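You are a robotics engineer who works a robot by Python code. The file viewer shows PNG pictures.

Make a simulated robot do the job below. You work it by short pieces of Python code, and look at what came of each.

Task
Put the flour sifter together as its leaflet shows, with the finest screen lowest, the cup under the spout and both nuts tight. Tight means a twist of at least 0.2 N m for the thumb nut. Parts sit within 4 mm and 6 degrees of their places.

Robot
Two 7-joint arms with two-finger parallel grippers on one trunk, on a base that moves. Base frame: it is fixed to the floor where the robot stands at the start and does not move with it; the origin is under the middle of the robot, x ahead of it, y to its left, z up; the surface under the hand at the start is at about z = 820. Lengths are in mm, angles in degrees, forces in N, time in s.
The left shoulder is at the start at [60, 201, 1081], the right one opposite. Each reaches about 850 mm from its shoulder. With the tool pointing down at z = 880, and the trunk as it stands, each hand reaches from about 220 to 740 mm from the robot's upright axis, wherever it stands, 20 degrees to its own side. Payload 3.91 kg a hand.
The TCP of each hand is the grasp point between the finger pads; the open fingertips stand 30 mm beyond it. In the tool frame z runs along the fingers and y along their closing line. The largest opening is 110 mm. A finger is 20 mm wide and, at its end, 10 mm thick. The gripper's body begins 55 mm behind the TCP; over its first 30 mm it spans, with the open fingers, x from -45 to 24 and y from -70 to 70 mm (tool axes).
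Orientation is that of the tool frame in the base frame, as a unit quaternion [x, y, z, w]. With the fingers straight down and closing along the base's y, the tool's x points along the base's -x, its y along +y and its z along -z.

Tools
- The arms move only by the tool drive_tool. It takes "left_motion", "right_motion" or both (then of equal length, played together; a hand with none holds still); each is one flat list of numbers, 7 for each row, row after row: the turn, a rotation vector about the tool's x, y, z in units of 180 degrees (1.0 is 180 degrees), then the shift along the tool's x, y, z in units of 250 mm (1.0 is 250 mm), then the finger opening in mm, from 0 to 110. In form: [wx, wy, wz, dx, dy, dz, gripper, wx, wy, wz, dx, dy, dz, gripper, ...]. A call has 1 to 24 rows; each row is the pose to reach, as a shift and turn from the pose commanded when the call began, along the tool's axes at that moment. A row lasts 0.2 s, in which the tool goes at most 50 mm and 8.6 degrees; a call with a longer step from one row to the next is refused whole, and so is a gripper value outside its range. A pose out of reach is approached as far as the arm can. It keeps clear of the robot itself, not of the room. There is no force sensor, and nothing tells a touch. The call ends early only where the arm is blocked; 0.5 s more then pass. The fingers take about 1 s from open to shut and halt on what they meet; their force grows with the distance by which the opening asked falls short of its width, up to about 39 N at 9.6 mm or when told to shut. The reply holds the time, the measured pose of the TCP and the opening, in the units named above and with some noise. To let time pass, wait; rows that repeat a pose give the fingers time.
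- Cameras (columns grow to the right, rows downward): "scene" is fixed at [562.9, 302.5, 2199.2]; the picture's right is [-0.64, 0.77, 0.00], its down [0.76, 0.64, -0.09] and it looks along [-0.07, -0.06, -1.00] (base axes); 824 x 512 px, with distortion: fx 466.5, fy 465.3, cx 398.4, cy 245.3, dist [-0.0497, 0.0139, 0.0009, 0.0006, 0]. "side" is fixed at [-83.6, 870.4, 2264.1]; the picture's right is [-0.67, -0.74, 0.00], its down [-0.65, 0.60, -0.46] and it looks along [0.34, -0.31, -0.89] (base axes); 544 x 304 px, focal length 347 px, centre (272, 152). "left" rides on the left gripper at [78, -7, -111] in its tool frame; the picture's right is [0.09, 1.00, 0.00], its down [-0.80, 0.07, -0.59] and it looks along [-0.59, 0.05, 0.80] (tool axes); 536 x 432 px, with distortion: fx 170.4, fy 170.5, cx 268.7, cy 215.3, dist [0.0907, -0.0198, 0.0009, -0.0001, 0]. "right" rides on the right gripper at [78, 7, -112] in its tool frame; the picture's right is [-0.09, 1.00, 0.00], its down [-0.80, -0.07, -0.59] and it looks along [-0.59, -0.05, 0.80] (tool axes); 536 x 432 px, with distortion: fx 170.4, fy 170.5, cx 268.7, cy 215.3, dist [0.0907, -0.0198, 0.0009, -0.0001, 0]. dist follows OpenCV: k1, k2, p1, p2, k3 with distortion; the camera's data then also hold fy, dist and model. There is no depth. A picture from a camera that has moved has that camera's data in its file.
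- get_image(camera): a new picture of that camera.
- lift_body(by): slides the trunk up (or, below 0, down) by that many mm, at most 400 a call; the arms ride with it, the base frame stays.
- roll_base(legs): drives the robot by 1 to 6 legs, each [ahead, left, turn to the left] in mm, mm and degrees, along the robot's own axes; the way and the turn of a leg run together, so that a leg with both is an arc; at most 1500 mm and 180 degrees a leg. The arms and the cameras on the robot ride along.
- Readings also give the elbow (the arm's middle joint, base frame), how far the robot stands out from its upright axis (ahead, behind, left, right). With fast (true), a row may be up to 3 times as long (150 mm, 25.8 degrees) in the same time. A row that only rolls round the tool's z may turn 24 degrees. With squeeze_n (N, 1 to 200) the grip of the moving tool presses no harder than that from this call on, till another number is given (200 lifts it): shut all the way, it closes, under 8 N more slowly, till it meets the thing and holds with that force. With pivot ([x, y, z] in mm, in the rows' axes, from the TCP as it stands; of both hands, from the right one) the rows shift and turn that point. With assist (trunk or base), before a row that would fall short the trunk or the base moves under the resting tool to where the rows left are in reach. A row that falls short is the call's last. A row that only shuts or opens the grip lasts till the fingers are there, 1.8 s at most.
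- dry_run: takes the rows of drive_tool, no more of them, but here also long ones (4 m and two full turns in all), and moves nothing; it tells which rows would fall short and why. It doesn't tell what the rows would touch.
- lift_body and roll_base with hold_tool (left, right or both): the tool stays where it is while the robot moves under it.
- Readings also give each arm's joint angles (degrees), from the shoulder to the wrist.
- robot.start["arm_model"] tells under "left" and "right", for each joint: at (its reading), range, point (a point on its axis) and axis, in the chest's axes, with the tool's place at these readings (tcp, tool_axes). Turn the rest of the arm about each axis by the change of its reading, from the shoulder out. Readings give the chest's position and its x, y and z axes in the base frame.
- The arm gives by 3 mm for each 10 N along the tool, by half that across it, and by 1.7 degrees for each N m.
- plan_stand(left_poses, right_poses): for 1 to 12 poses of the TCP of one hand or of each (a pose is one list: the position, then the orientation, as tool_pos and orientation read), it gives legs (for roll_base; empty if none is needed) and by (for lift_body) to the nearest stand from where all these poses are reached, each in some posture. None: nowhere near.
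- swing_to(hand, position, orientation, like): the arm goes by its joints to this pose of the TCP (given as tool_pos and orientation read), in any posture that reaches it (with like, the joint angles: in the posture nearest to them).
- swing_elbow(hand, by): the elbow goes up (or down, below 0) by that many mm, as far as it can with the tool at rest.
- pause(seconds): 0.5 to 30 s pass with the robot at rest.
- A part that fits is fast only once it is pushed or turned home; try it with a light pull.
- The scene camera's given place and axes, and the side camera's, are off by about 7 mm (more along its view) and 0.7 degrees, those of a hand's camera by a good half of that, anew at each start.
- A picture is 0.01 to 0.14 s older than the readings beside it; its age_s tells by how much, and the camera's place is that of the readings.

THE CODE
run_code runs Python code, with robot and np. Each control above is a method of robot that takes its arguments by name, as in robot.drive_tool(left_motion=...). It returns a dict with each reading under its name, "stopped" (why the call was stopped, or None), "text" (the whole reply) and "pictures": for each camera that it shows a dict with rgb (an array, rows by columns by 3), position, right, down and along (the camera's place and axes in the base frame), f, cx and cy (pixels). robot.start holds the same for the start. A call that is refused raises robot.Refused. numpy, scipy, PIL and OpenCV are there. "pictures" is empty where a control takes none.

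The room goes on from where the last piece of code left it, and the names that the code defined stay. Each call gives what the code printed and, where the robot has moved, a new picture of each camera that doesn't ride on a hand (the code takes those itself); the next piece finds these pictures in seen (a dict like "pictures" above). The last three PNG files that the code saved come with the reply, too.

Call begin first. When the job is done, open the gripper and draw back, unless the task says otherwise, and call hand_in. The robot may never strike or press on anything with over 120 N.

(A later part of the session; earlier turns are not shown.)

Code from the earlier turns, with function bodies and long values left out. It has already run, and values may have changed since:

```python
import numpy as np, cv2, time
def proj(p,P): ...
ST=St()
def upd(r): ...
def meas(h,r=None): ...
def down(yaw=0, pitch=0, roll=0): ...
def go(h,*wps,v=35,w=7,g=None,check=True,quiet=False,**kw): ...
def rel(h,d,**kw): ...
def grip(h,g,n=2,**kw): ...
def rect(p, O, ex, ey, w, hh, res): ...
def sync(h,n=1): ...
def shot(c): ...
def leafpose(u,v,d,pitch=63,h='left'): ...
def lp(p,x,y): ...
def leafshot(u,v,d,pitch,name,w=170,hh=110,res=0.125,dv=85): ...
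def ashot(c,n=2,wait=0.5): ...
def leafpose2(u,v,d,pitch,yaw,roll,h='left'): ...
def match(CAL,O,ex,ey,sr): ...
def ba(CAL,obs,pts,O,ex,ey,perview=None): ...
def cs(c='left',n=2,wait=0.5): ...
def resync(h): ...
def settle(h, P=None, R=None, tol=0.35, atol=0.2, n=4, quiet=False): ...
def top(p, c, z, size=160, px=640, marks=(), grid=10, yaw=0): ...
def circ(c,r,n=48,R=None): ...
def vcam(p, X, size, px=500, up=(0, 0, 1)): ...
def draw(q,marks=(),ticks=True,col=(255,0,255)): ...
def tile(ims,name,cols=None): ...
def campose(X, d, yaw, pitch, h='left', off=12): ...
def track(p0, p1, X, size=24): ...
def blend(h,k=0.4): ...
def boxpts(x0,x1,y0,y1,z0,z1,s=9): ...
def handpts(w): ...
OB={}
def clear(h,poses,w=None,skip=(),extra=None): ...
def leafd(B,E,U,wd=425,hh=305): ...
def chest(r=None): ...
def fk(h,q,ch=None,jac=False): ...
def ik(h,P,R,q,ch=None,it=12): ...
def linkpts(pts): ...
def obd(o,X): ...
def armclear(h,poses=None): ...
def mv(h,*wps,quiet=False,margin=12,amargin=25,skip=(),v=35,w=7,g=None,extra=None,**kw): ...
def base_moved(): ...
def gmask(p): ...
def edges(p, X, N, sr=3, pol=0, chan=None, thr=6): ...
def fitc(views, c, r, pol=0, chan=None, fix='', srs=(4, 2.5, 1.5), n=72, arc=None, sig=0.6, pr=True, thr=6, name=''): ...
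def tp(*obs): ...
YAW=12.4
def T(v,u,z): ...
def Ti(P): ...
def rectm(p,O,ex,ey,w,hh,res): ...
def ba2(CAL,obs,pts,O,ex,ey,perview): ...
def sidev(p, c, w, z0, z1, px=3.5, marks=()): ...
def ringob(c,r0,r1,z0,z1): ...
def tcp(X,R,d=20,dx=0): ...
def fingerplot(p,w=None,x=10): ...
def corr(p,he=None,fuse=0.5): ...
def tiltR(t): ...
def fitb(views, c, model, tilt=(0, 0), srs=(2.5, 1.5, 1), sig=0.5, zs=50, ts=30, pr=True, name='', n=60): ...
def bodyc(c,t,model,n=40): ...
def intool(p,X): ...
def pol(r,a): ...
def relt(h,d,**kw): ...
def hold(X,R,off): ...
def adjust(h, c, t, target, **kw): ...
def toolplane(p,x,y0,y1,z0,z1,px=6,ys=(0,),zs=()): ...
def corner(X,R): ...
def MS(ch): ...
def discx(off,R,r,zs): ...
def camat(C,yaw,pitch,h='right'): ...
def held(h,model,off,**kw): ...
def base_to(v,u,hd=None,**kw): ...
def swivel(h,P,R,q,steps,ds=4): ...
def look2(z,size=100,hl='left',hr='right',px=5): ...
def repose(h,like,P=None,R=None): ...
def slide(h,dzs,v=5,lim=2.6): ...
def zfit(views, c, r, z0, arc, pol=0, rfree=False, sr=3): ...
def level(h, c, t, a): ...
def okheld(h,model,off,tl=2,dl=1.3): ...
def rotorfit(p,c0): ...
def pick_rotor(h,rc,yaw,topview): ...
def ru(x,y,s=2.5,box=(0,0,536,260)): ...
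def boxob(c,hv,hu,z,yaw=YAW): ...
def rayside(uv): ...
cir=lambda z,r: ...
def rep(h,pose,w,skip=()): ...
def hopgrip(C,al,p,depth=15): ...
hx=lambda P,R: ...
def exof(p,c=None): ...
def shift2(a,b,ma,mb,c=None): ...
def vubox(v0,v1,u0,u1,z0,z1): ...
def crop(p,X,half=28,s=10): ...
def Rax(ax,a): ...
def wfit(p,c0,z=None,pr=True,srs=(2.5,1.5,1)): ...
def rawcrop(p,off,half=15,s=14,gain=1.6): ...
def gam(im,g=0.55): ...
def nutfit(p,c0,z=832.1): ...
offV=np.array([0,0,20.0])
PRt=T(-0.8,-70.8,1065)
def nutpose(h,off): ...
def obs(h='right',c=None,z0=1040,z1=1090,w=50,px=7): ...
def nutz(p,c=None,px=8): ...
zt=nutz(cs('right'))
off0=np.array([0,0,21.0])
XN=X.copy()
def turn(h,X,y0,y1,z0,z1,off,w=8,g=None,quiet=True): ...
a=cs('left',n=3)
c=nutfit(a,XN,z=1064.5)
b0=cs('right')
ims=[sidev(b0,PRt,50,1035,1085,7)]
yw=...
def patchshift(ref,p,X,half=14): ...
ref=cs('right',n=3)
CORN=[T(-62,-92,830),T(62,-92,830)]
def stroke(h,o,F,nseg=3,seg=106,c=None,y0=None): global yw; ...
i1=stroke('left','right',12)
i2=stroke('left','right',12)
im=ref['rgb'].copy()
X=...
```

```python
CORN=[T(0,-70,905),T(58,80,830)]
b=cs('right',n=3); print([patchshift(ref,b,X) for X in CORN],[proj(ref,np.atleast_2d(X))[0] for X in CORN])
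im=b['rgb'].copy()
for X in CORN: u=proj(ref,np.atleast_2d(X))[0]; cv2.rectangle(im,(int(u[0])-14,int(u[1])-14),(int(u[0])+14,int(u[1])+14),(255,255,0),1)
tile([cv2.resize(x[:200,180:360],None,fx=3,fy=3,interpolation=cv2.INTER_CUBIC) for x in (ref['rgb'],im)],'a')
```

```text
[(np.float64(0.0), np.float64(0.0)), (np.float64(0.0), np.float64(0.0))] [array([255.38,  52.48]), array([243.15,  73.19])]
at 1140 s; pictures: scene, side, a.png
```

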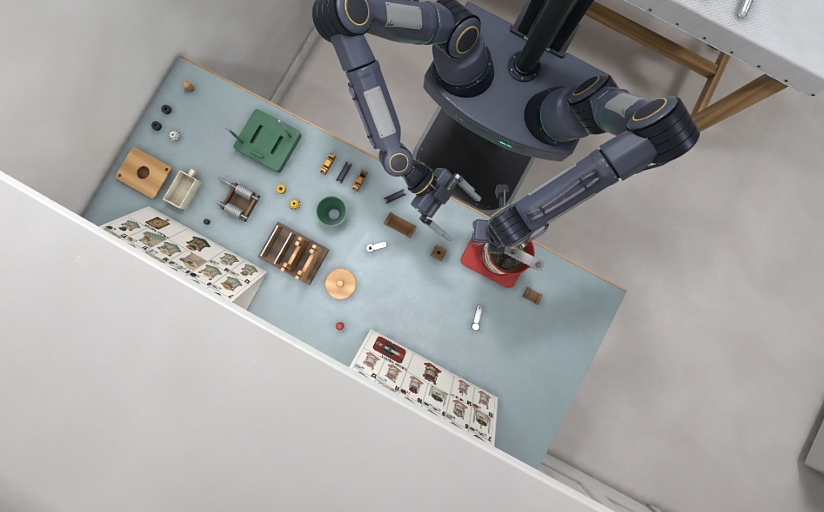

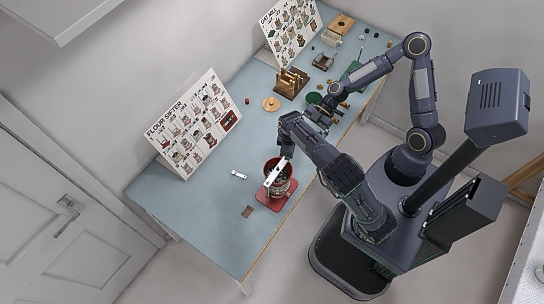

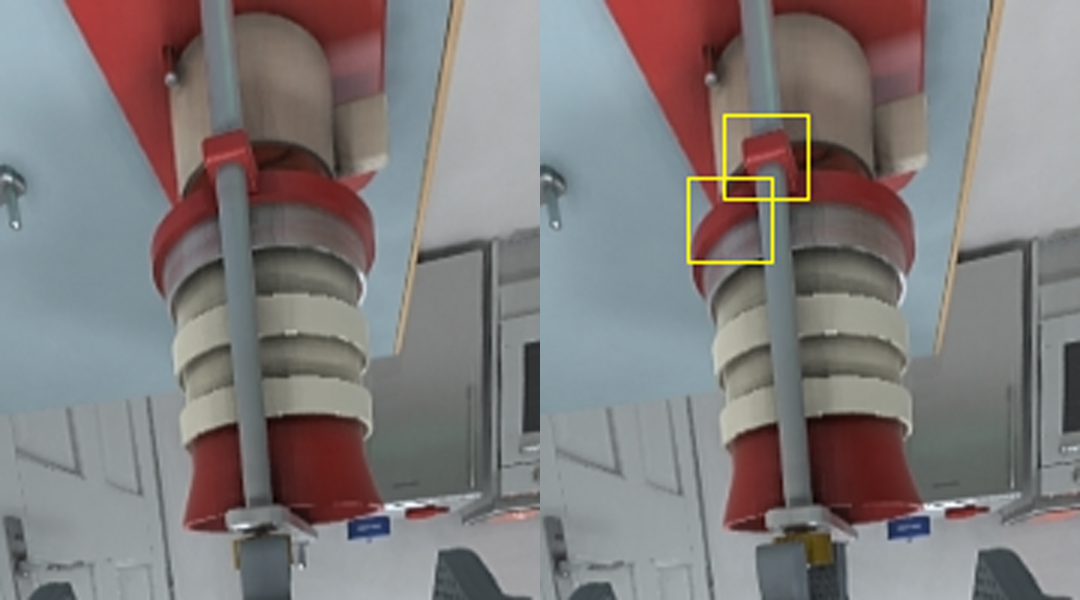

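```python
CORN=[T(58,80,830),T(-50,0,960)]
def cont(h,o,nseg,seg,c=None):
    global yw
    ims=[]
    for k in range(nseg):
        dz=1.25*seg/360; turn(h,XN,yw,yw-seg,XN[2],XN[2]-dz,off0); yw-=seg; XN[2]-=dz
        b=cs(o); sh=np.array([patchshift(ref,b,X) for X in CORN]); print('   ',round(yw),round(XN[2],2),np.array(nutz(b,c)),sh.ravel()); ims.append(sidev(b,PRt if c is None else c,50,1035,1085,6))
        if np.abs(sh).max()>0.7: raise RuntimeError('stand moved')
    return ims
def rewind(h,o,F,y0,c=None):
    global yw
    grip(h,40,n=1); turn(h,XN,yw,y0,XN[2],XN[2],off0); yw=y0
    b=cs(o); print('free',np.array(nutz(b,c))); grip(h,0,n=1,squeeze_n=F); return b
i1=cont('left','right',2,106)
rewind('left','right',12,YAW+128)
i2=cont('left','right',4,80)
tile(i1+i2,'a',3)
```

```text
left at [ 326.9  397.3 1083.1] ypr [-71.77  -0.12  -0.23] dP [ 0.16  1.39 -0.7 ] dR [ 0.04  0.25 -0.17] w 26.1 q [-2, 30, 21, 96, -32, 67, -47]
    -72 1062.8 [1062.25 1048.5 ] [ 0.   0.   0.  -0.2]
left at [ 327.6  395.9 1082.4] ypr [-177.59   -0.11    0.  ] dP [ 0.86 -0.01 -1.03] dR [ 0.   -0.11  0.01] w 26.1 q [13, 34, 42, 96, -43, 72, -144]
    -178 1062.43 [1062.25 1047.38] [0. 0. 0. 0.]
left at [ 326.9  395.5 1083.2] ypr [-177.59   -0.      0.  ] dP [ 0.16 -0.41 -0.23] dR [0.   0.   0.01] w 39.7 q [13, 34, 42, 96, -42, 73, -145]
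left at [ 327.4  396.8 1082.6] ypr [140.74   0.15  -0.07] dP [ 0.66  0.89 -0.83] dR [0.15 0.07 0.34] w 39.7 q [-33, 30, -22, 96, -10, 61, 148]
free [1062.38 1048.5 ]
left at [ 327.4  396.3 1083.5] ypr [140.38  -0.15   0.07] dP [0.66 0.39 0.07] dR [-0.15 -0.07 -0.02] w 26.6 q [-33, 30, -22, 96, -10, 61, 148]
left at [ 327.9  396.8 1081.1] ypr [60.51 -0.14  0.21] dP [ 1.16  0.89 -2.05] dR [-0.02  0.26  0.11] w 26.4 q [-21, 29, -5, 96, -19, 62, 75]
    60 1062.15 [1061.75 1047.75] [-0.2 -0.2  0.   0. ]
left at [ 326.9  394.9 1082.2] ypr [-19.7    0.25  -0.07] dP [ 0.16 -1.01 -0.67] dR [-0.15 -0.21 -0.1 ] w 26.4 q [-9, 29, 10, 96, -27, 64, 1]
    -20 1061.87 [1061.75 1048.  ] [ 0.   0.   0.  -0.2]
left at [ 326.9  395.4 1081.2] ypr [-99.66   0.16   0.01] dP [ 0.16 -0.51 -1.39] dR [-0.16  0.01 -0.06] w 26.5 q [3, 31, 27, 97, -35, 68, -72]
    -100 1061.59 [1061.25 1047.38] [ 0.2  0.   0.  -0.2]
left at [ 327.   395.5 1081. ] ypr [-179.66    0.11   -0.  ] dP [ 0.26 -0.41 -1.32] dR [-0.    0.11 -0.06] w 26.4 q [13, 35, 42, 96, -43, 72, -146]
    -180 1061.32 [1061.25 1046.88] [0. 0. 0. 0.]
at 1171 s; pictures: scene, side, a.png
```

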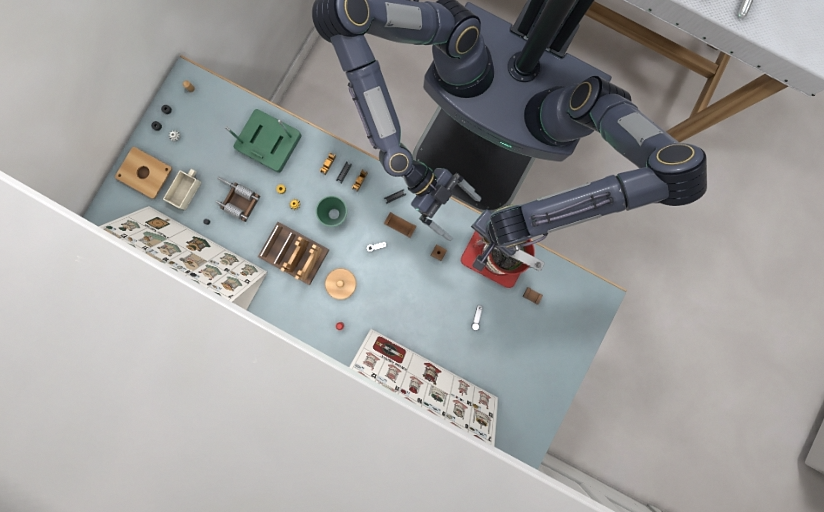

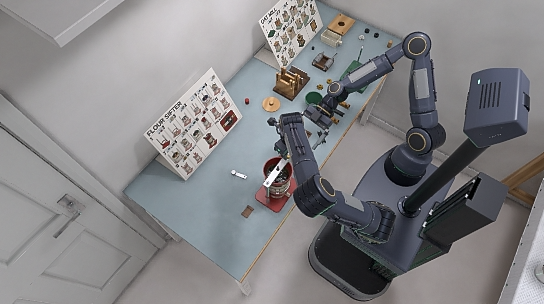

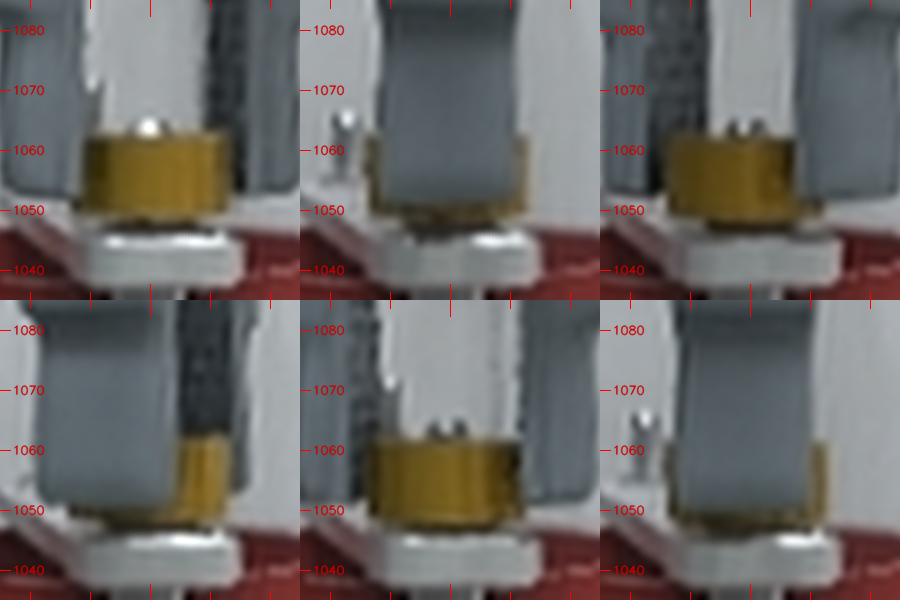

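```python
rewind('left','right',12,YAW+128)
i1=cont('left','right',4,80)
rewind('left','right',12,YAW+128)
i2=cont('left','right',4,80)
tile(i1+i2,'a',4)
```

```text
left at [ 325.2  396.6 1081.7] ypr [-179.54    0.23   -0.  ] dP [-1.54  0.69 -0.62] dR [-0.    0.23  0.06] w 40.4 q [13, 35, 42, 96, -43, 73, -146]
left at [ 325.9  397.3 1080.3] ypr [140.48   0.03   0.25] dP [-0.84  1.39 -2.02] dR [-0.18  0.19  0.08] w 40.4 q [-34, 30, -23, 96, -10, 60, 147]
free [1061.38 1047.5 ]
left at [ 326.1  397.3 1080.5] ypr [140.48  -0.11  -0.04] dP [-0.64  1.39 -1.82] dR [-0.04 -0.11  0.08] w 25.7 q [-34, 30, -23, 97, -10, 60, 147]
left at [ 325.7  395.9 1080.1] ypr [60.41  0.1  -0.06] dP [-1.04 -0.01 -1.94] dR [ 0.06 -0.1   0.01] w 25.7 q [-22, 29, -6, 97, -19, 62, 75]
    60 1061.04 [1060.88 1046.75] [ 0.   0.   0.  -0.2]
left at [ 325.5  396.  1080.2] ypr [-19.45   0.04  -0.23] dP [-1.24  0.09 -1.56] dR [-0.23  0.04  0.15] w 26.5 q [-8, 29, 12, 97, -27, 64, 2]
    -20 1060.76 [1061.   1047.25] [0. 0. 0. 0.]
left at [ 326.5  396.2 1080.1] ypr [-99.49  -0.16  -0.01] dP [-0.24  0.29 -1.38] dR [ 0.16 -0.01  0.11] w 26.1 q [2, 31, 26, 96, -35, 68, -72]
    -100 1060.48 [1060.75 1046.75] [ 0.   0.   0.  -0.2]
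left at [ 327.6  396.2 1081. ] ypr [-179.54   -0.11    0.23] dP [ 0.86  0.29 -0.21] dR [-0.23 -0.12  0.06] w 26.6 q [14, 35, 43, 97, -43, 72, -146]
    -180 1060.21 [1060.88 1045.62] [0. 0. 0. 0.]
left at [ 327.5  396.2 1079. ] ypr [-179.66   -0.11    0.23] dP [ 0.76  0.29 -2.21] dR [-0.23 -0.12 -0.06] w 40.0 q [14, 35, 43, 97, -43, 72, -146]
left at [ 328.9  396.3 1079.1] ypr [140.48  -0.11  -0.04] dP [ 2.16  0.39 -2.11] dR [-0.04 -0.11  0.08] w 40.0 q [-34, 30, -23, 96, -9, 60, 147]
free [1060.88 1047.25]
left at [ 328.1  395.8 1081.4] ypr [140.38  -0.     0.  ] dP [ 1.36 -0.11  0.19] dR [ 0.    0.   -0.02] w 26.3 q [-34, 30, -23, 96, -9, 60, 147]
left at [ 326.4  395.3 1078.6] ypr [60.67 -0.04  0.16] dP [-0.34 -0.61 -2.33] dR [0.04 0.16 0.27] w 26.5 q [-22, 29, -6, 96, -18, 62, 75]
    60 1059.93 [1060.5 1046.5] [-0.2 -0.2  0.   0. ]
left at [ 327.6  395.3 1079. ] ypr [-19.56  -0.13   0.09] dP [ 0.86 -0.61 -1.65] dR [0.13 0.09 0.04] w 26.0 q [-9, 29, 11, 96, -27, 64, 2]
    -20 1059.65 [1061.   1047.25] [ 0.   0.   0.  -0.2]
left at [ 326.5  396.6 1078.8] ypr [-99.49   0.01  -0.16] dP [-0.24  0.69 -1.57] dR [0.01 0.16 0.11] w 26.1 q [2, 31, 26, 97, -35, 67, -72]
    -100 1059.37 [1060.5 1046.5] [0. 0. 0. 0.]
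left at [ 327.7  396.1 1078.3] ypr [-179.54    0.      0.11] dP [ 0.96  0.19 -1.79] dR [-0.11 -0.    0.06] w 25.9 q [13, 35, 42, 96, -43, 72, -146]
    -180 1059.09 [1060.75 1040.  ] [0. 0. 0. 0.]
at 1220 s; pictures: scene, side, a.png
```

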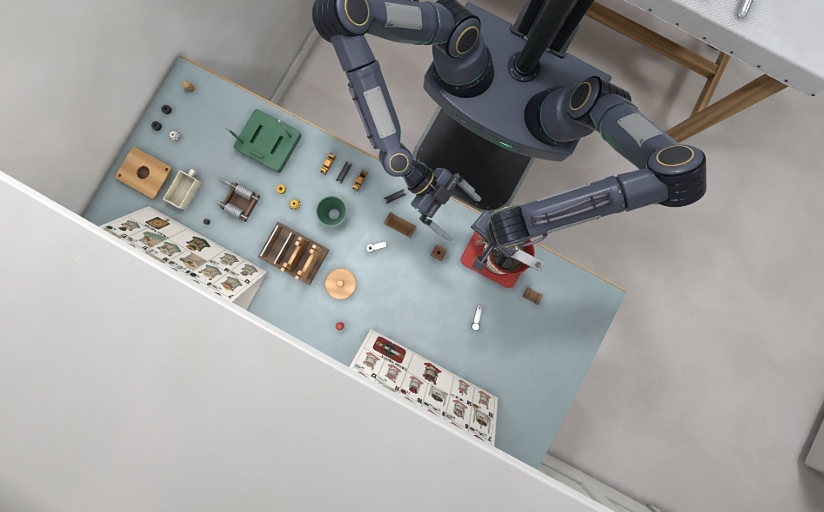

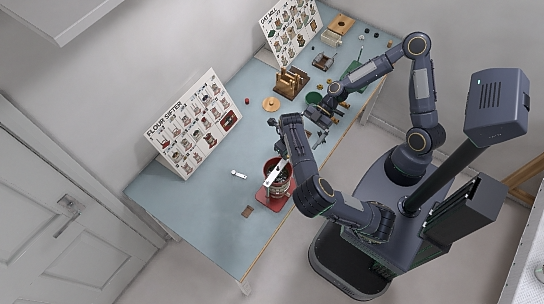

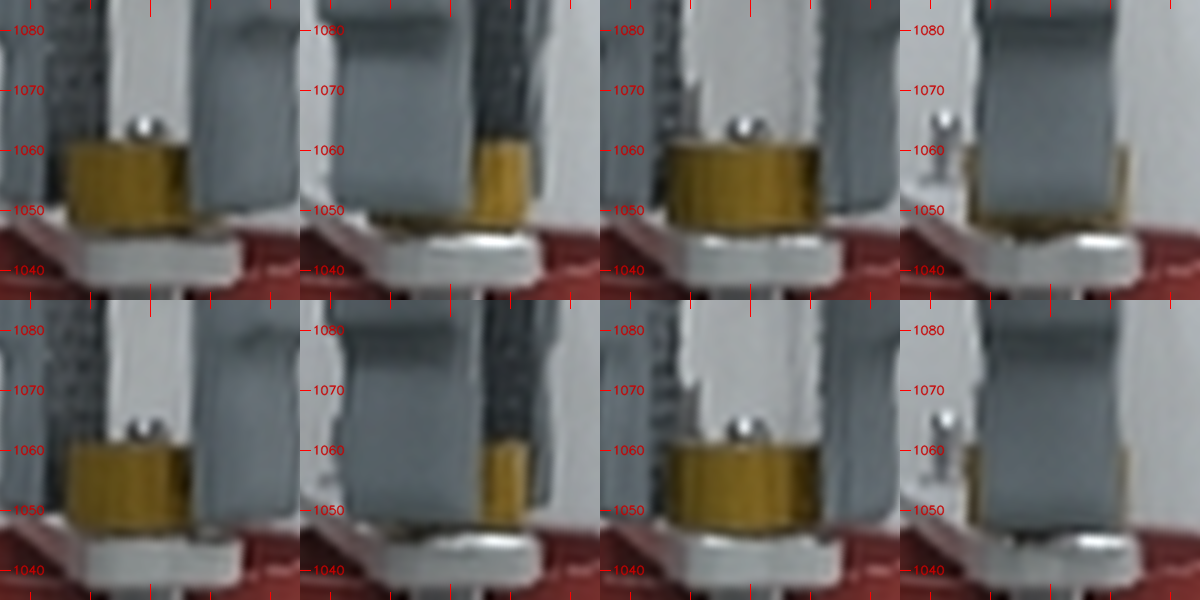

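```python
def lag(h,n=4):
    L=[]
    for i in range(n):
        r=robot.get_image(camera=h) if False else robot.pause(seconds=0.5); upd(r); R=meas(h)[1]; Rc=ST.cmd[h][1]
        from scipy.spatial.transform import Rotation as Ro
        L.append(np.degrees(Ro.from_matrix(R@Rc.T).as_rotvec()[2]))
    return np.mean(L)
XN[2]=1060.9
rewind('left','right',25,YAW+70)
L0=lag('left',6); print('zero',L0)
for k in range(8):
    turn('left',XN,yw,yw-1.5,XN[2],XN[2],off0); yw-=1.5
    l=lag('left',3); print(round(yw,1),'lag',round(l,2),'torque',round((l-L0)/1.7,2))
    if l-L0>0.75: break
b=cs('right'); print(np.array([patchshift(ref,b,X) for X in CORN]).ravel(),np.array(nutz(b)))
```

```text
left at [ 327.9  396.8 1078.5] ypr [-179.54    0.      0.11] dP [ 1.16  0.89 -1.59] dR [-0.11 -0.    0.06] w 40.1 q [13, 35, 42, 97, -43, 72, -146]
left at [ 327.9  395.3 1080. ] ypr [82.46 -0.25  0.06] dP [ 1.16 -0.61 -1.9 ] dR [-0.24  0.1   0.06] w 40.1 q [-25, 29, -11, 96, -16, 61, 95]
free [1060.5 1046.5]
left at [ 327.9  396.1 1079.9] ypr [82.3  -0.02  0.32] dP [ 1.16  0.19 -2.  ] dR [ 0.02  0.32 -0.1 ] w 26.1 q [-25, 29, -11, 96, -16, 62, 95]
zero -0.10360958970699248
left at [ 327.8  396.1 1079.9] ypr [81.08 -0.09  0.07] dP [ 1.06  0.19 -2.  ] dR [-0.07  0.09  0.18] w 26.1 q [-25, 29, -10, 96, -16, 62, 94]
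80.9 lag 0.02 torque 0.07
left at [ 327.9  396.  1079.9] ypr [79.7   0.06  0.25] dP [ 1.16  0.09 -2.  ] dR [0.1  0.23 0.3 ] w 26.1 q [-24, 29, -10, 96, -16, 62, 92]
79.4 lag 0.19 torque 0.17
left at [ 327.8  396.  1079.8] ypr [78.23 -0.27  0.22] dP [ 1.06  0.09 -2.1 ] dR [-0.22  0.27  0.33] w 26.1 q [-24, 29, -10, 96, -16, 62, 91]
77.9 lag 0.22 torque 0.19
left at [ 327.9  395.9 1079.8] ypr [76.93 -0.13  0.39] dP [ 1.16 -0.01 -2.1 ] dR [-0.03  0.41  0.53] w 26.1 q [-24, 29, -10, 96, -17, 62, 90]
76.4 lag 0.31 torque 0.24
left at [ 327.7  395.6 1079.9] ypr [75.21 -0.11  0.23] dP [ 0.96 -0.31 -2.  ] dR [-0.05  0.25  0.31] w 26.1 q [-24, 29, -9, 96, -17, 62, 88]
74.9 lag 0.15 torque 0.15
left at [ 327.6  394.1 1080.8] ypr [73.74  0.14  0.18] dP [ 0.86 -1.81 -1.1 ] dR [0.18 0.14 0.34] w 26.0 q [-24, 29, -9, 96, -17, 62, 87]
73.4 lag 0.18 torque 0.17
left at [ 327.6  394.5 1080.8] ypr [72.34 -0.32 -0.05] dP [ 0.86 -1.41 -1.1 ] dR [-0.32  0.05  0.44] w 26.0 q [-23, 29, -8, 96, -17, 62, 85]
71.9 lag 0.28 torque 0.23
left at [ 327.1  395.  1080.3] ypr [70.62 -0.19  0.13] dP [ 0.36 -0.91 -1.6 ] dR [-0.13  0.19  0.22] w 25.8 q [-23, 29, -8, 96, -17, 62, 84]
70.4 lag -0.03 torque 0.04
[-0.2  0.   0.   0. ] [1060.5  1046.62]
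at 1250 s; pictures: scene, side
```

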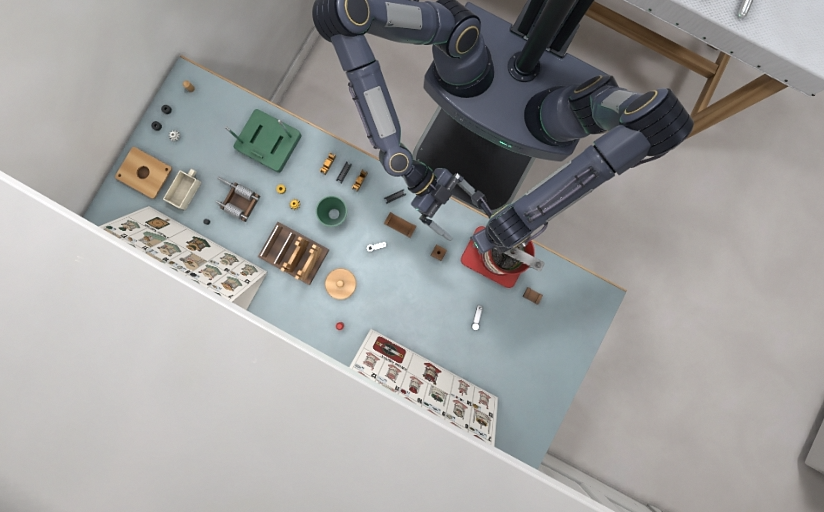

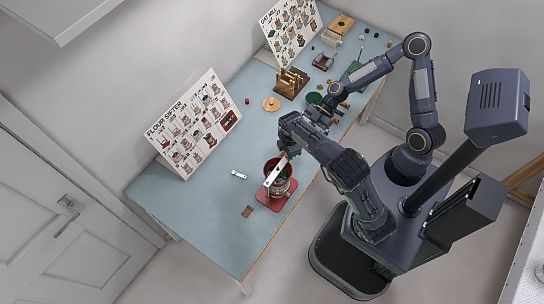

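```python
def ribs(p,ztop,c0):
    c=nutfit(p,c0,z=ztop); an=np.radians(np.arange(0,360,1.0))
    g=p['rgb'].astype(np.float32)@np.array([1,0,-1],np.float32)
    d=np.array(p['position'])-c; a0=np.arctan2(d[1],d[0]); rel_=(an-a0+np.pi)%(2*np.pi)-np.pi
    X=c+np.c_[np.cos(an),np.sin(an),0*an]*13.0; u=proj(p,X).astype(np.float32); s=cv2.remap(g,u[:,:1],u[:,1:],cv2.INTER_CUBIC).ravel()
    k=(np.abs(rel_)<np.radians(50))|(np.abs(rel_)>np.radians(135))
    from scipy.ndimage import gaussian_filter1d
    s=(s-gaussian_filter1d(s,10,mode='wrap'))*k
    F=[(abs((s*np.exp(-1j*n*an)).sum()),n,np.degrees(np.angle((s*np.exp(-1j*n*an)).sum()))/-n) for n in (12,16,18,20,22,24,30)]
    return c,F
a=cs('left',n=4); c,F=ribs(a,1060.0,XN); print(np.round(F,1)); tile([gam(top(a,c,1060,36,540,yaw=YAW),0.7)],'a')
```

```text
[[158.4  12.    3.3]
 [129.9  16.   -7.6]
 [ 74.4  18.   -0.5]
 [ 10.5  20.    0.1]
 [  9.3  22.    4.4]
 [ 52.8  24.    1.9]
 [ 27.4  30.   -2.5]]
at 1251 s; pictures: scene, side, a.png
```

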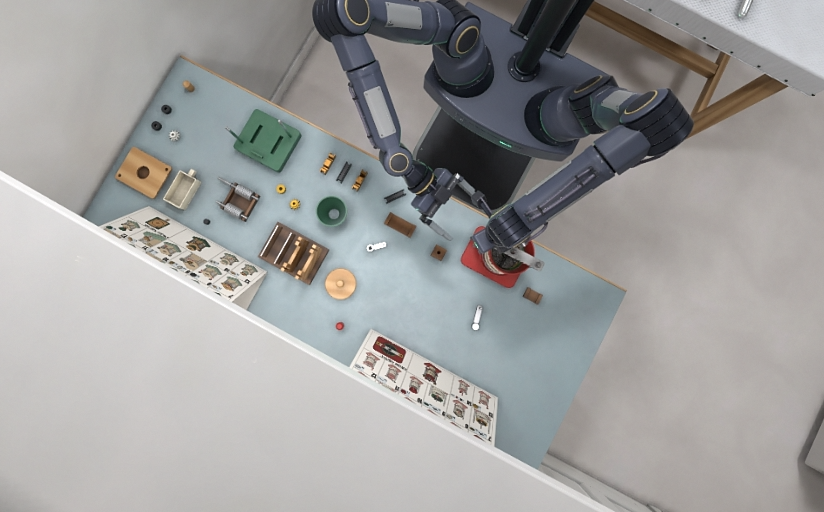

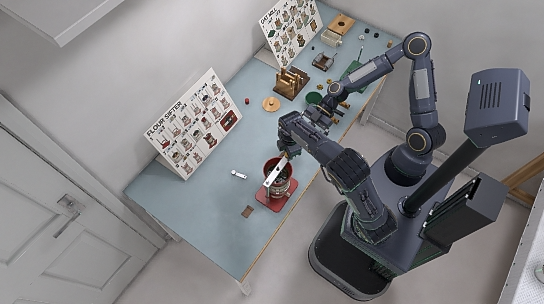

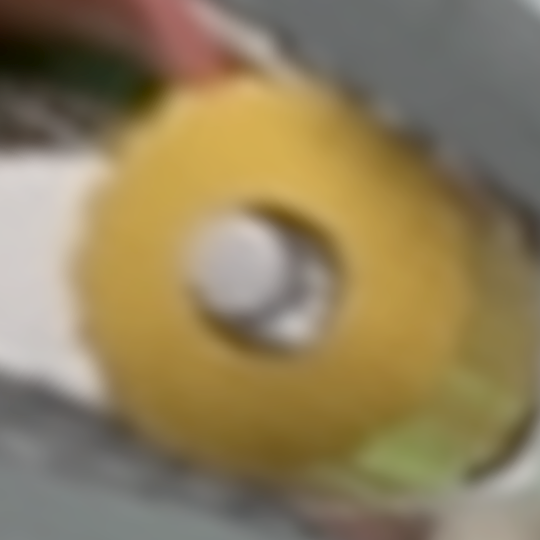

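```python
from scipy.spatial.transform import Rotation as Ro
def lagnow(h): return np.degrees(Ro.from_matrix(meas(h)[1]@ST.cmd[h][1].T).as_rotvec()[2])
def tighten(h,o,n,step,L0,lim=1.0,c=None,ztop=1060.0):
    global yw
    out=[]
    for k in range(n):
        go(h,hold(XN,down(yw-step,0),off0),w=8.4,quiet=True); yw-=step; l=lagnow(h)
        a=cs(h,n=2); l2=lagnow(h); _,F=ribs(a,ztop,XN); b=cs(o,n=1,wait=0); sh=np.array([patchshift(ref,b,X) for X in CORN])
        print(round(yw,1),'torque now %.2f, after 0.5 s %.2f'%((l-L0)/1.7,(l2-L0)/1.7),'ribs %.1f (%d)'%(F[5][2],F[5][0]),'w',ST.r[h+'_width'],sh.ravel()); out.append(a)
        if l-L0>lim or np.abs(sh).max()>0.5: break
    return out
grip('left',0,n=1,squeeze_n=200)
o=tighten('left','right',10,3,L0)
```

```text
left at [ 327.2  394.9 1080.3] ypr [70.37 -0.12  0.23] dP [ 0.46 -1.01 -1.6 ] dR [-0.04  0.25 -0.03] w 25.7 q [-23, 29, -8, 96, -17, 62, 84]
67.4 torque now 0.22, after 0.5 s 0.07 ribs 3.9 (45) w 25.6 [0. 0. 0. 0.]
64.4 torque now 0.37, after 0.5 s 0.22 ribs -2.4 (24) w 25.5 [-0.2 -0.2  0.   0. ]
61.4 torque now 0.51, after 0.5 s 0.33 ribs 5.5 (55) w 25.5 [-0.2 -0.2  0.   0. ]
58.4 torque now 0.31, after 0.5 s 0.22 ribs 3.3 (46) w 25.5 [-0.2 -0.2  0.   0. ]
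55.4 torque now 0.53, after 0.5 s 0.29 ribs 1.1 (46) w 25.5 [-0.2 -0.2 -0.2  0. ]
52.4 torque now 0.40, after 0.5 s 0.25 ribs -1.7 (47) w 25.5 [-0.2 -0.2  0.   0. ]
49.4 torque now 0.60, after 0.5 s 0.38 ribs -3.4 (78) w 25.5 [-0.2  0.   0.   0. ]
at 1258 s; pictures: scene, side
```

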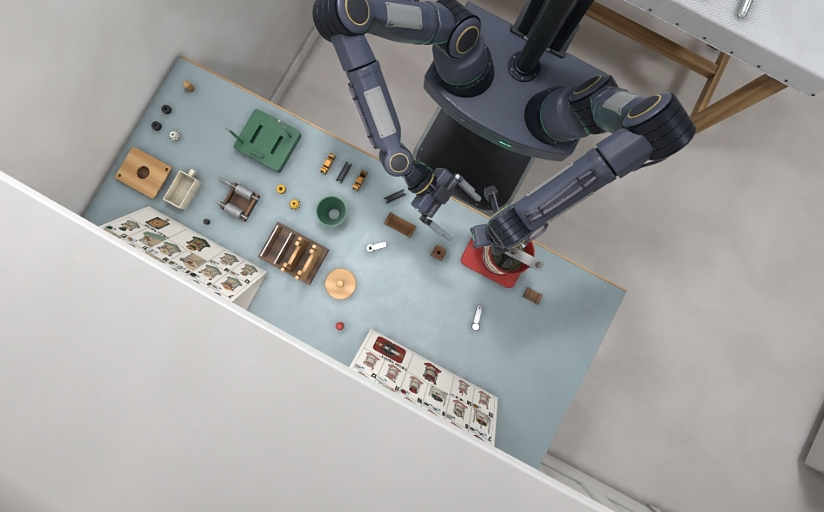

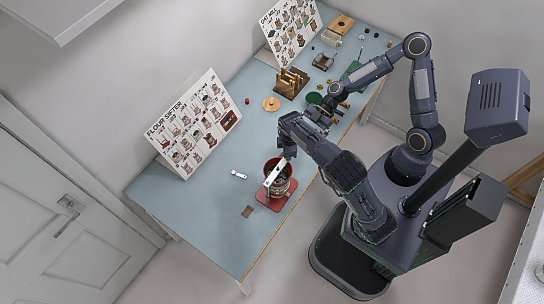

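```python
o=tighten('left','right',4,2.5,L0,lim=1.15)
l=lag('left',4); grip('left',40,n=1); l0=lag('left',4); print('held',l,'free',l0,'torque',(l-l0)/1.7)
b=cs('right',n=3); tile([sidev(b,PRt,50,1030,1080,10)],'a')
```

```text
46.9 torque now 0.29, after 0.5 s 0.08 ribs 7.5 (41) w 25.5 [-0.2  0.   0.   0. ]
44.4 torque now 0.22, after 0.5 s 0.16 ribs 4.2 (88) w 25.5 [-0.2 -0.2  0.   0. ]
41.9 torque now 0.39, after 0.5 s 0.17 ribs 3.8 (106) w 25.5 [-0.2 -0.2  0.   0. ]
39.4 torque now 0.56, after 0.5 s 0.28 ribs 1.8 (49) w 25.5 [-0.2 -0.2  0.   0. ]
left at [ 327.8  395.9 1079.7] ypr [39.52 -0.07  0.15] dP [ 1.06 -0.01 -2.2 ] dR [0.07 0.15 0.12] w 40.6 q [-17, 29, 0, 96, -22, 63, 56]
held 0.4511522415760551 free 0.11579986146333875 torque 0.19726610594865668
at 1268 s; pictures: scene, side, a.png
```

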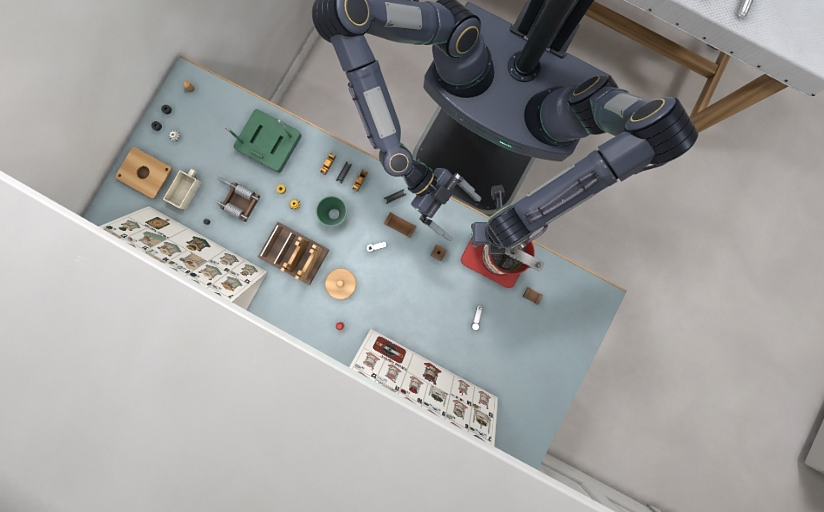

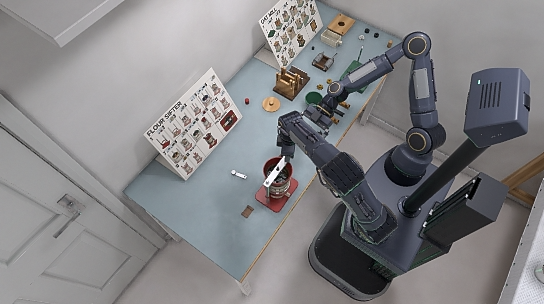

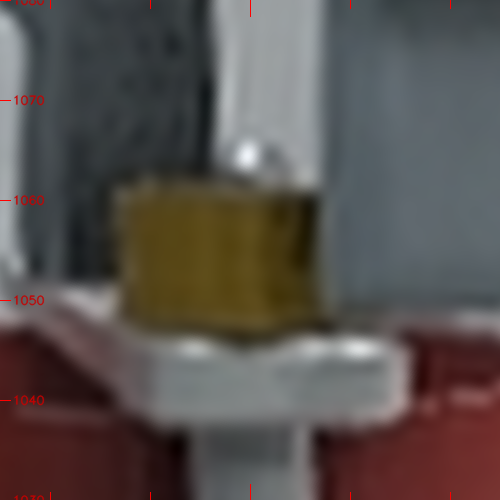

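```python
def unwrap(p,c,ztop,a0,span=150,px=6):
    an=np.radians(a0+np.linspace(-span/2,span/2,span*px)); zs=np.linspace(ztop+1.5,ztop-12,110)
    X=np.stack([c[0]+13*np.cos(an)[None]+0*zs[:,None],c[1]+13*np.sin(an)[None]+0*zs[:,None],zs[:,None]+0*an[None]],-1)
    u=proj(p,X.reshape(-1,3)).astype(np.float32).reshape(len(zs),len(an),2); im=cv2.remap(p['rgb'],u[...,0],u[...,1],cv2.INTER_CUBIC).astype(float)
    im=np.clip((im-im.mean())*2.5+130,0,255).astype(np.uint8).copy()
    for k in range(0,span*px,15*px): cv2.line(im,(k,0),(k,10),(255,0,0),1)
    return im
def twisttest(h,ang,F=200,ztop=1060.0):
    A=cs(h,n=6); grip(h,0,n=1,squeeze_n=F); ls=[]
    n=int(np.ceil(ang/3.6))
    for k in range(1,n+1): go(h,hold(XN,down(yw-ang*k/n,0),off0),w=8.4,quiet=True); ls.append(lagnow(h))
    grip(h,40,n=1); go(h,hold(XN,down(yw+3,0),off0),w=8.4,quiet=True); go(h,hold(XN,down(yw,0),off0),w=8.4,quiet=True)
    B=cs(h,n=6); print('lags',np.round(ls,2))
    return A,B
go('left',hold(XN,down(yw+3,0),off0),quiet=True); go('left',hold(XN,down(yw,0),off0),quiet=True)
A,B=twisttest('left',7.2)
cA=nutfit(A,XN,z=1060); cB=nutfit(B,XN,z=1060); print(cA,cB)
tile([unwrap(A,cA,1060,yw+180),unwrap(B,cB,1060,yw+180)],'a',1); tile([gam(top(A,cA,1060,36,450,yaw=yw),0.7),gam(top(B,cB,1060,36,450,yaw=yw),0.7)],'b')
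```

```text
left at [ 327.8  396.4 1080.3] ypr [39.26 -0.25 -0.03] dP [ 1.06  0.49 -1.6 ] dR [-0.19  0.18 -0.14] w 25.4 q [-17, 29, 0, 96, -22, 63, 56]
left at [ 327.2  396.2 1081.3] ypr [32.41 -0.11  0.03] dP [ 0.46  0.29 -0.6 ] dR [-0.03  0.11  0.21] w 40.2 q [-16, 29, 1, 97, -22, 63, 50]
lags [0.56 0.21]
[ 328.53  397.27 1060.  ] [ 327.6   396.51 1060.  ]
at 1274 s; pictures: scene, side, a.png, b.png
```

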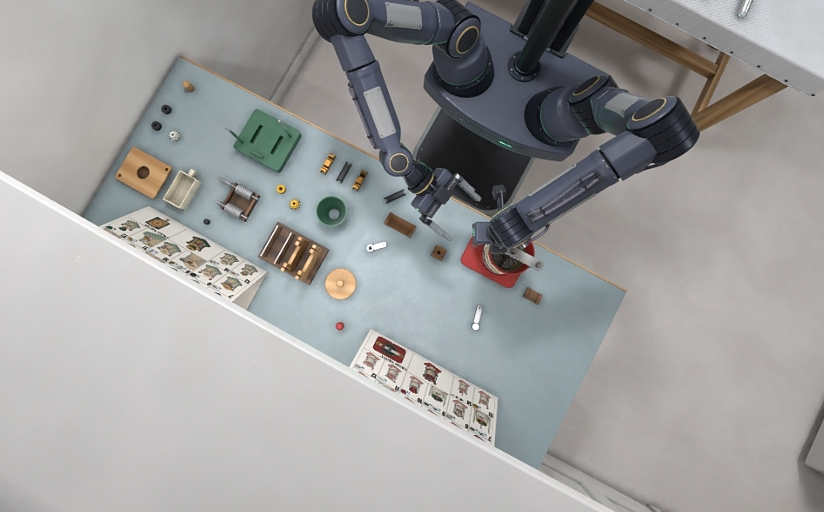

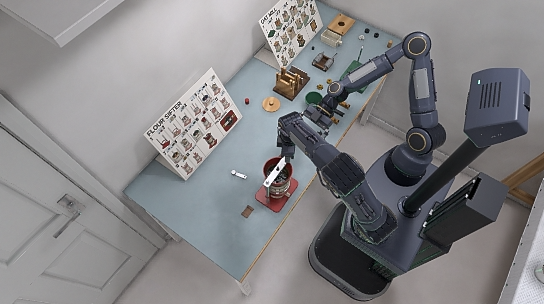

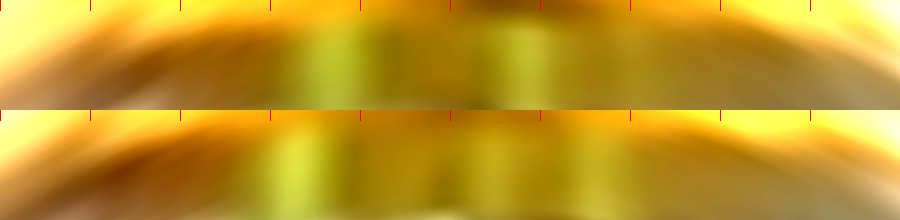

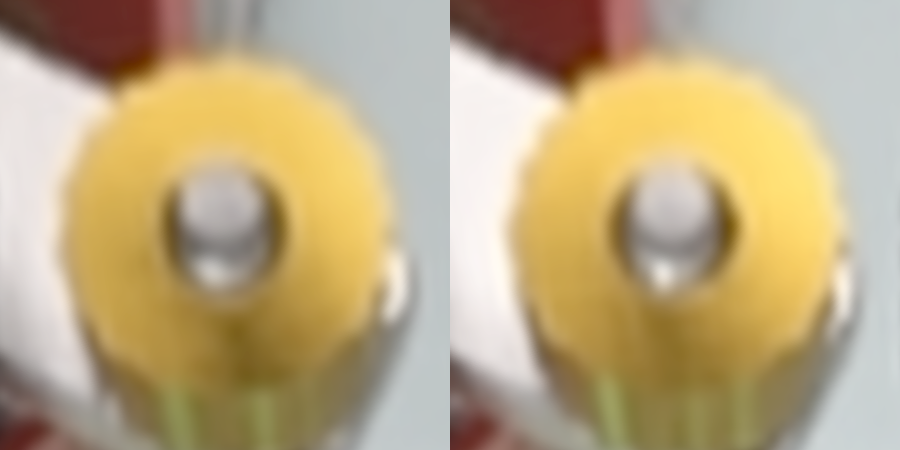

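```python
def tighten(h,o,n,step,L0,lim=0.5):
    global yw
    for k in range(n):
        go(h,hold(XN,down(yw-step,0),off0),w=8.4,quiet=True); yw-=step; l=lagnow(h)
        l2=lag(h,2); b=cs(o,n=1,wait=0); sh=np.array([patchshift(ref,b,X) for X in CORN])
        print(round(yw,1),'torque now %.2f, held %.2f'%((l-L0)/1.7,(l2-L0)/1.7),'w',ST.r[h+'_width'],sh.ravel())
        if (l2-L0)/1.7>lim or np.abs(sh).max()>0.5: break
grip('left',0,n=1,squeeze_n=200)
tighten('left','right',12,5,0.0)
print(np.array(nutz(cs('right',n=3))))
```

```text
left at [ 326.4  396.2 1082. ] ypr [39.62  0.25 -0.33] dP [-0.34  0.29  0.1 ] dR [-0.1  -0.4   0.22] w 25.5 q [-17, 28, 0, 97, -22, 62, 56]
34.4 torque now 0.37, held 0.09 w 25.3 [0. 0. 0. 0.]
29.4 torque now 0.30, held 0.09 w 25.0 [0. 0. 0. 0.]
24.4 torque now 0.25, held 0.18 w 25.2 [0. 0. 0. 0.]
19.4 torque now 0.31, held 0.03 w 25.2 [0. 0. 0. 0.]
14.4 torque now 0.39, held 0.11 w 25.2 [0. 0. 0. 0.]
9.4 torque now 0.34, held 0.07 w 25.2 [0. 0. 0. 0.]
4.4 torque now 0.38, held 0.28 w 25.2 [0. 0. 0. 0.]
-0.6 torque now 0.49, held 0.18 w 25.2 [0. 0. 0. 0.]
-5.6 torque now 0.60, held 0.19 w 25.3 [0. 0. 0. 0.]
-10.6 torque now 0.43, held 0.16 w 25.3 [ 0.   0.   0.  -0.2]
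-15.6 torque now 0.46, held 0.18 w 25.3 [0. 0. 0. 0.]
-20.6 torque now 0.46, held 0.23 w 25.6 [0. 0. 0. 0.]
[1060.62 1047.  ]
at 1294 s; pictures: scene, side
```

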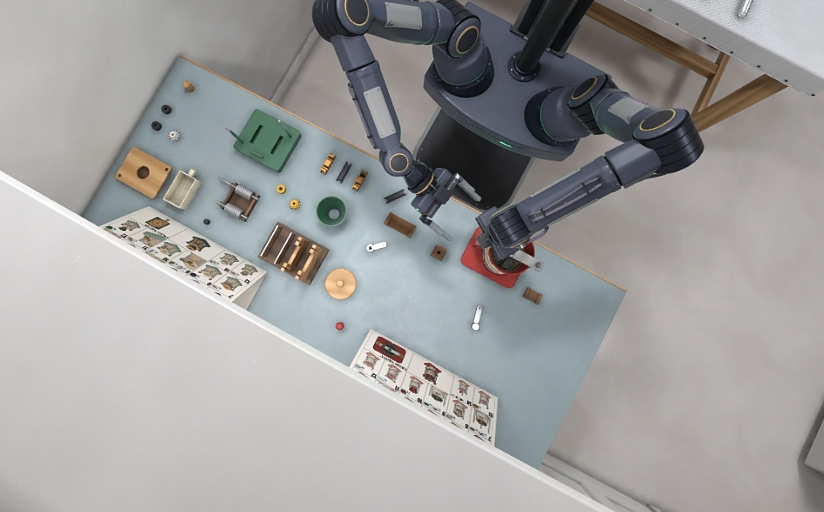

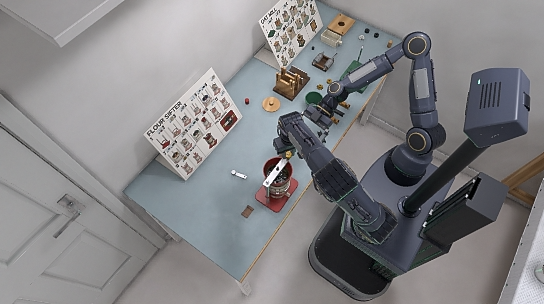

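```python
grip('left',40,n=1)
turn('left',XN,yw,YAW+40,XN[2],XN[2],off0); yw=YAW+40
print('baseline, open hand'); tighten('left','right',5,5,0.0)
go('left',hold(XN,down(yw+3,0),off0),quiet=True); go('left',hold(XN,down(yw+6,0),off0),quiet=True); go('left',hold(XN,down(yw+3,0),off0),quiet=True); go('left',hold(XN,down(yw,0),off0),quiet=True)
A,B=twisttest('left',7.2)
cA=nutfit(A,XN,z=1060); cB=nutfit(B,XN,z=1060); print(cA,cB)
tile([unwrap(A,cA,1060,yw+180),unwrap(B,cB,1060,yw+180)],'a',1); tile([gam(top(A,cA,1060,36,450,yaw=yw),0.7),gam(top(B,cB,1060,36,450,yaw=yw),0.7)],'b')
```

```text
left at [ 326.7  397.9 1081.8] ypr [-20.62   0.04  -0.23] dP [-0.04  1.99 -0.1 ] dR [-0.23  0.04 -0.02] w 40.4 q [-8, 29, 11, 96, -27, 65, 0]
left at [ 326.5  396.3 1081.3] ypr [52.46  0.31  0.1 ] dP [-0.24  0.39 -0.6 ] dR [ 0.31 -0.1   0.06] w 40.4 q [-20, 29, -4, 97, -20, 62, 68]
baseline, open hand
47.4 torque now 0.08, held 0.08 w 40.4 [ 0.   0.   0.  -0.2]
42.4 torque now 0.03, held 0.03 w 40.4 [0. 0. 0. 0.]
37.4 torque now 0.09, held 0.09 w 40.4 [0. 0. 0. 0.]
32.4 torque now 0.01, held 0.01 w 40.4 [0. 0. 0. 0.]
27.4 torque now -0.06, held -0.06 w 40.4 [0. 0. 0. 0.]
left at [ 328.3  396.7 1080.8] ypr [27.41 -0.03 -0.11] dP [ 1.56  0.79 -1.1 ] dR [-0.11 -0.03  0.01] w 25.8 q [-16, 29, 1, 97, -22, 62, 44]
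left at [ 328.1  397.1 1081.3] ypr [20.39 -0.21  0.15] dP [ 1.36  1.19 -0.6 ] dR [0.07 0.25 0.19] w 40.5 q [-14, 29, 4, 96, -23, 63, 38]
lags [0.1  0.31]
[ 326.96  397.21 1060.  ] [ 327.22  396.82 1060.  ]
at 1312 s; pictures: scene, side, a.png, b.png
```

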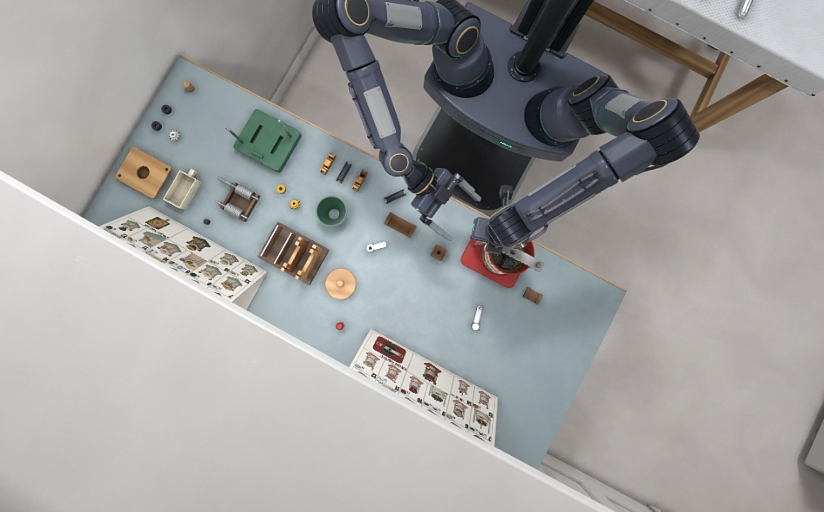

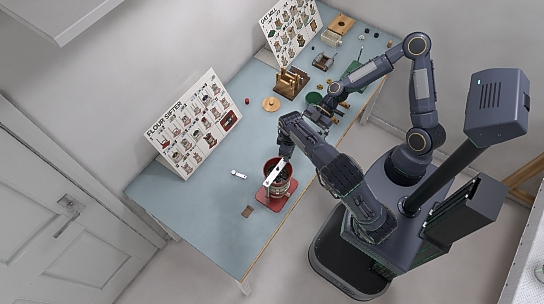

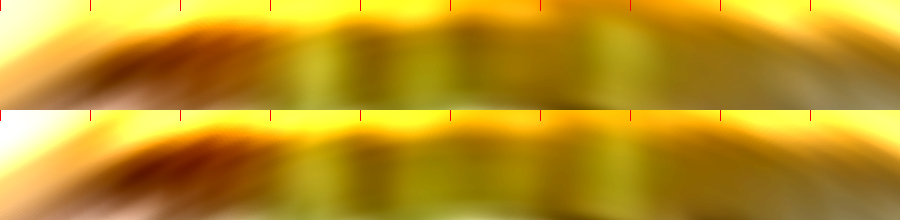

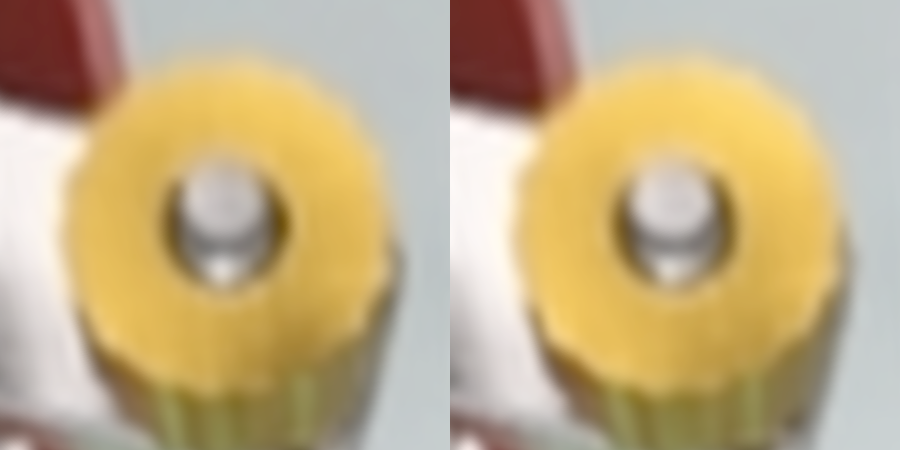

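```python
A,B=twisttest('left',27)
cA=nutfit(A,XN,z=1060); cB=nutfit(B,XN,z=1060)
b=cs('right',n=3); print(np.array(nutz(b)),np.array([patchshift(ref,b,X) for X in CORN]).ravel())
tile([unwrap(A,cA,1060,yw+180),unwrap(B,cB,1060,yw+180)],'a',1)
```

```text
left at [ 327.8  396.7 1080.6] ypr [27.29 -0.11  0.03] dP [ 1.06  0.79 -1.3 ] dR [-0.03  0.11 -0.11] w 25.9 q [-16, 29, 2, 96, -23, 63, 45]
left at [ 327.6  396.1 1079.6] ypr [ 0.57 -0.34  0.  ] dP [ 0.86  0.19 -2.3 ] dR [-0.    0.34  0.17] w 39.7 q [-12, 29, 7, 96, -25, 64, 20]
lags [0.46 0.33 0.44 0.69 0.61 1.11 1.04 0.63]
[1060.5 1046.5] [0. 0. 0. 0.]
at 1321 s; pictures: scene, side, a.png
```

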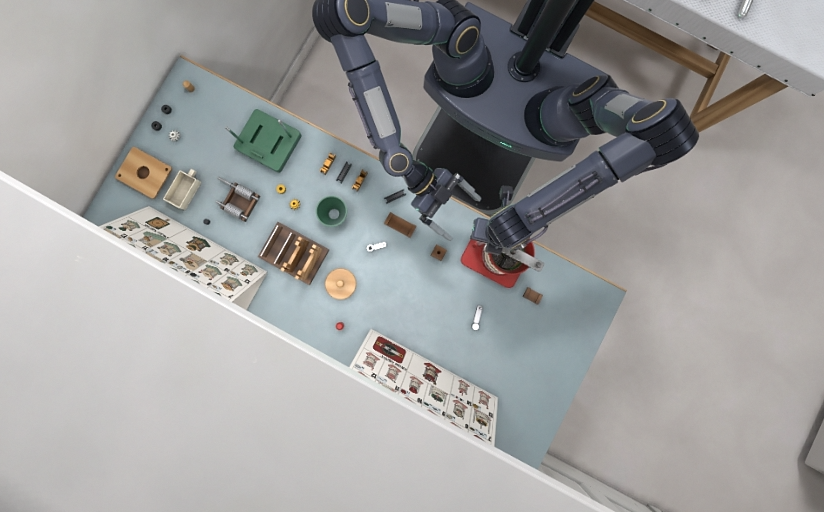

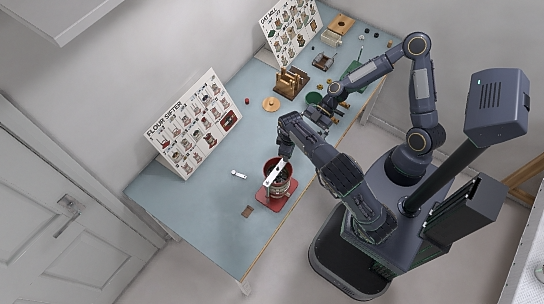

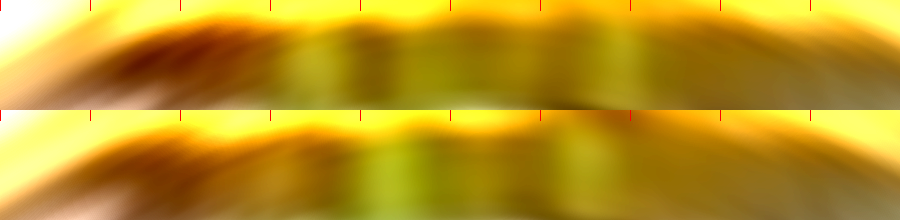

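```python
rel('left',[0,0,50],v=15)
mv('left',(T(-40,40,1200),down(YAW,20)))
mv('right',(T(-50,-300,1130),down(YAW+70,45)),(T(-40,-390,1200),down(YAW+10,20)),g=44)
OB['nutR']=(PRt[0],PRt[1],14,1061)
base_to(-450,-450)
N2=np.array([570.2,-156.9,832.1]); print(Ti(N2))
for yw_ in (YAW,YAW+45,YAW-45,YAW+90): print(round(yw_),end=' '); rep('right',hold(N2,down(yw_,0),offV),44,('nut2','table'))
```

```text
left at [ 326.6  396.3 1130.1] ypr [27.54 -0.14 -0.08] dP [-0.14  0.39 -1.8 ] dR [-0.14  0.08  0.14] w 39.7 q [-18, 25, 2, 92, -21, 71, 44]
left at [ 265.1  494.7 1198.8] ypr [12.47 20.04  0.01] dP [ 0.16 -0.98 -1.2 ] dR [ 0.02 -0.04  0.08] w 39.7 q [-11, -1, 0, 107, -26, 60, 19]
right at [ 358.5   76.5 1201.5] ypr [22.11 20.22  0.16] dP [1.22 0.79 1.5 ] dR [ 0.22 -0.15 -0.23] w 44.0 q [10, 2, 26, 105, -25, 60, 13]
legs [[15.2, -260.4, 0.0]] None
base v,u [-451.31 -448.86] hd 11.4
left P [ 332.3  246.2 1199.9] ypr [12.23 20.05  0.05] w 39.7 q [-10.9, -1.1, 0.0, 106.6, -26.5, 60.0, 18.9]
right P [ 421.7 -173.7 1202.4] ypr [21.75 20.08  0.13] w 44.0 q [9.7, 1.8, 26.4, 105.4, -24.6, 59.8, 12.6]
elbows [-393.9  -130.46 1450.2 ] [-389.37 -764.11 1449.9 ]
[ 118.  -662.9  832.1]
12 [(7.1, 'gear'), (19.1, 'gbase'), (24.8, 'rollers')] [(94, 'gp1'), (120, 'gp2'), (142, 'rollers')] [ 15.  65.  21.  73. -51.  54.  28.]
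57 [(21.4, 'rollers'), (23.3, 'gear'), (42.4, 'gp1')] [(96, 'gp1'), (123, 'gp2'), (142, 'rollers')] [ 12.  64.  16.  73. -46.  52. -19.]
-33 [(7.5, 'gear'), (15.2, 'gbase'), (40.2, 'rollers')] [(94, 'gp1'), (120, 'gp2'), (142, 'rollers')] [ 15.  65.  20.  73. -51.  54.  73.]
102 [(19.2, 'gbase'), (27.7, 'gear'), (28.5, 'rollers')] [(100, 'gp1'), (127, 'gp2'), (142, 'rollers')] [  7.  63.   7.  73. -36.  48. -69.]
at 1331 s; pictures: scene, side
```

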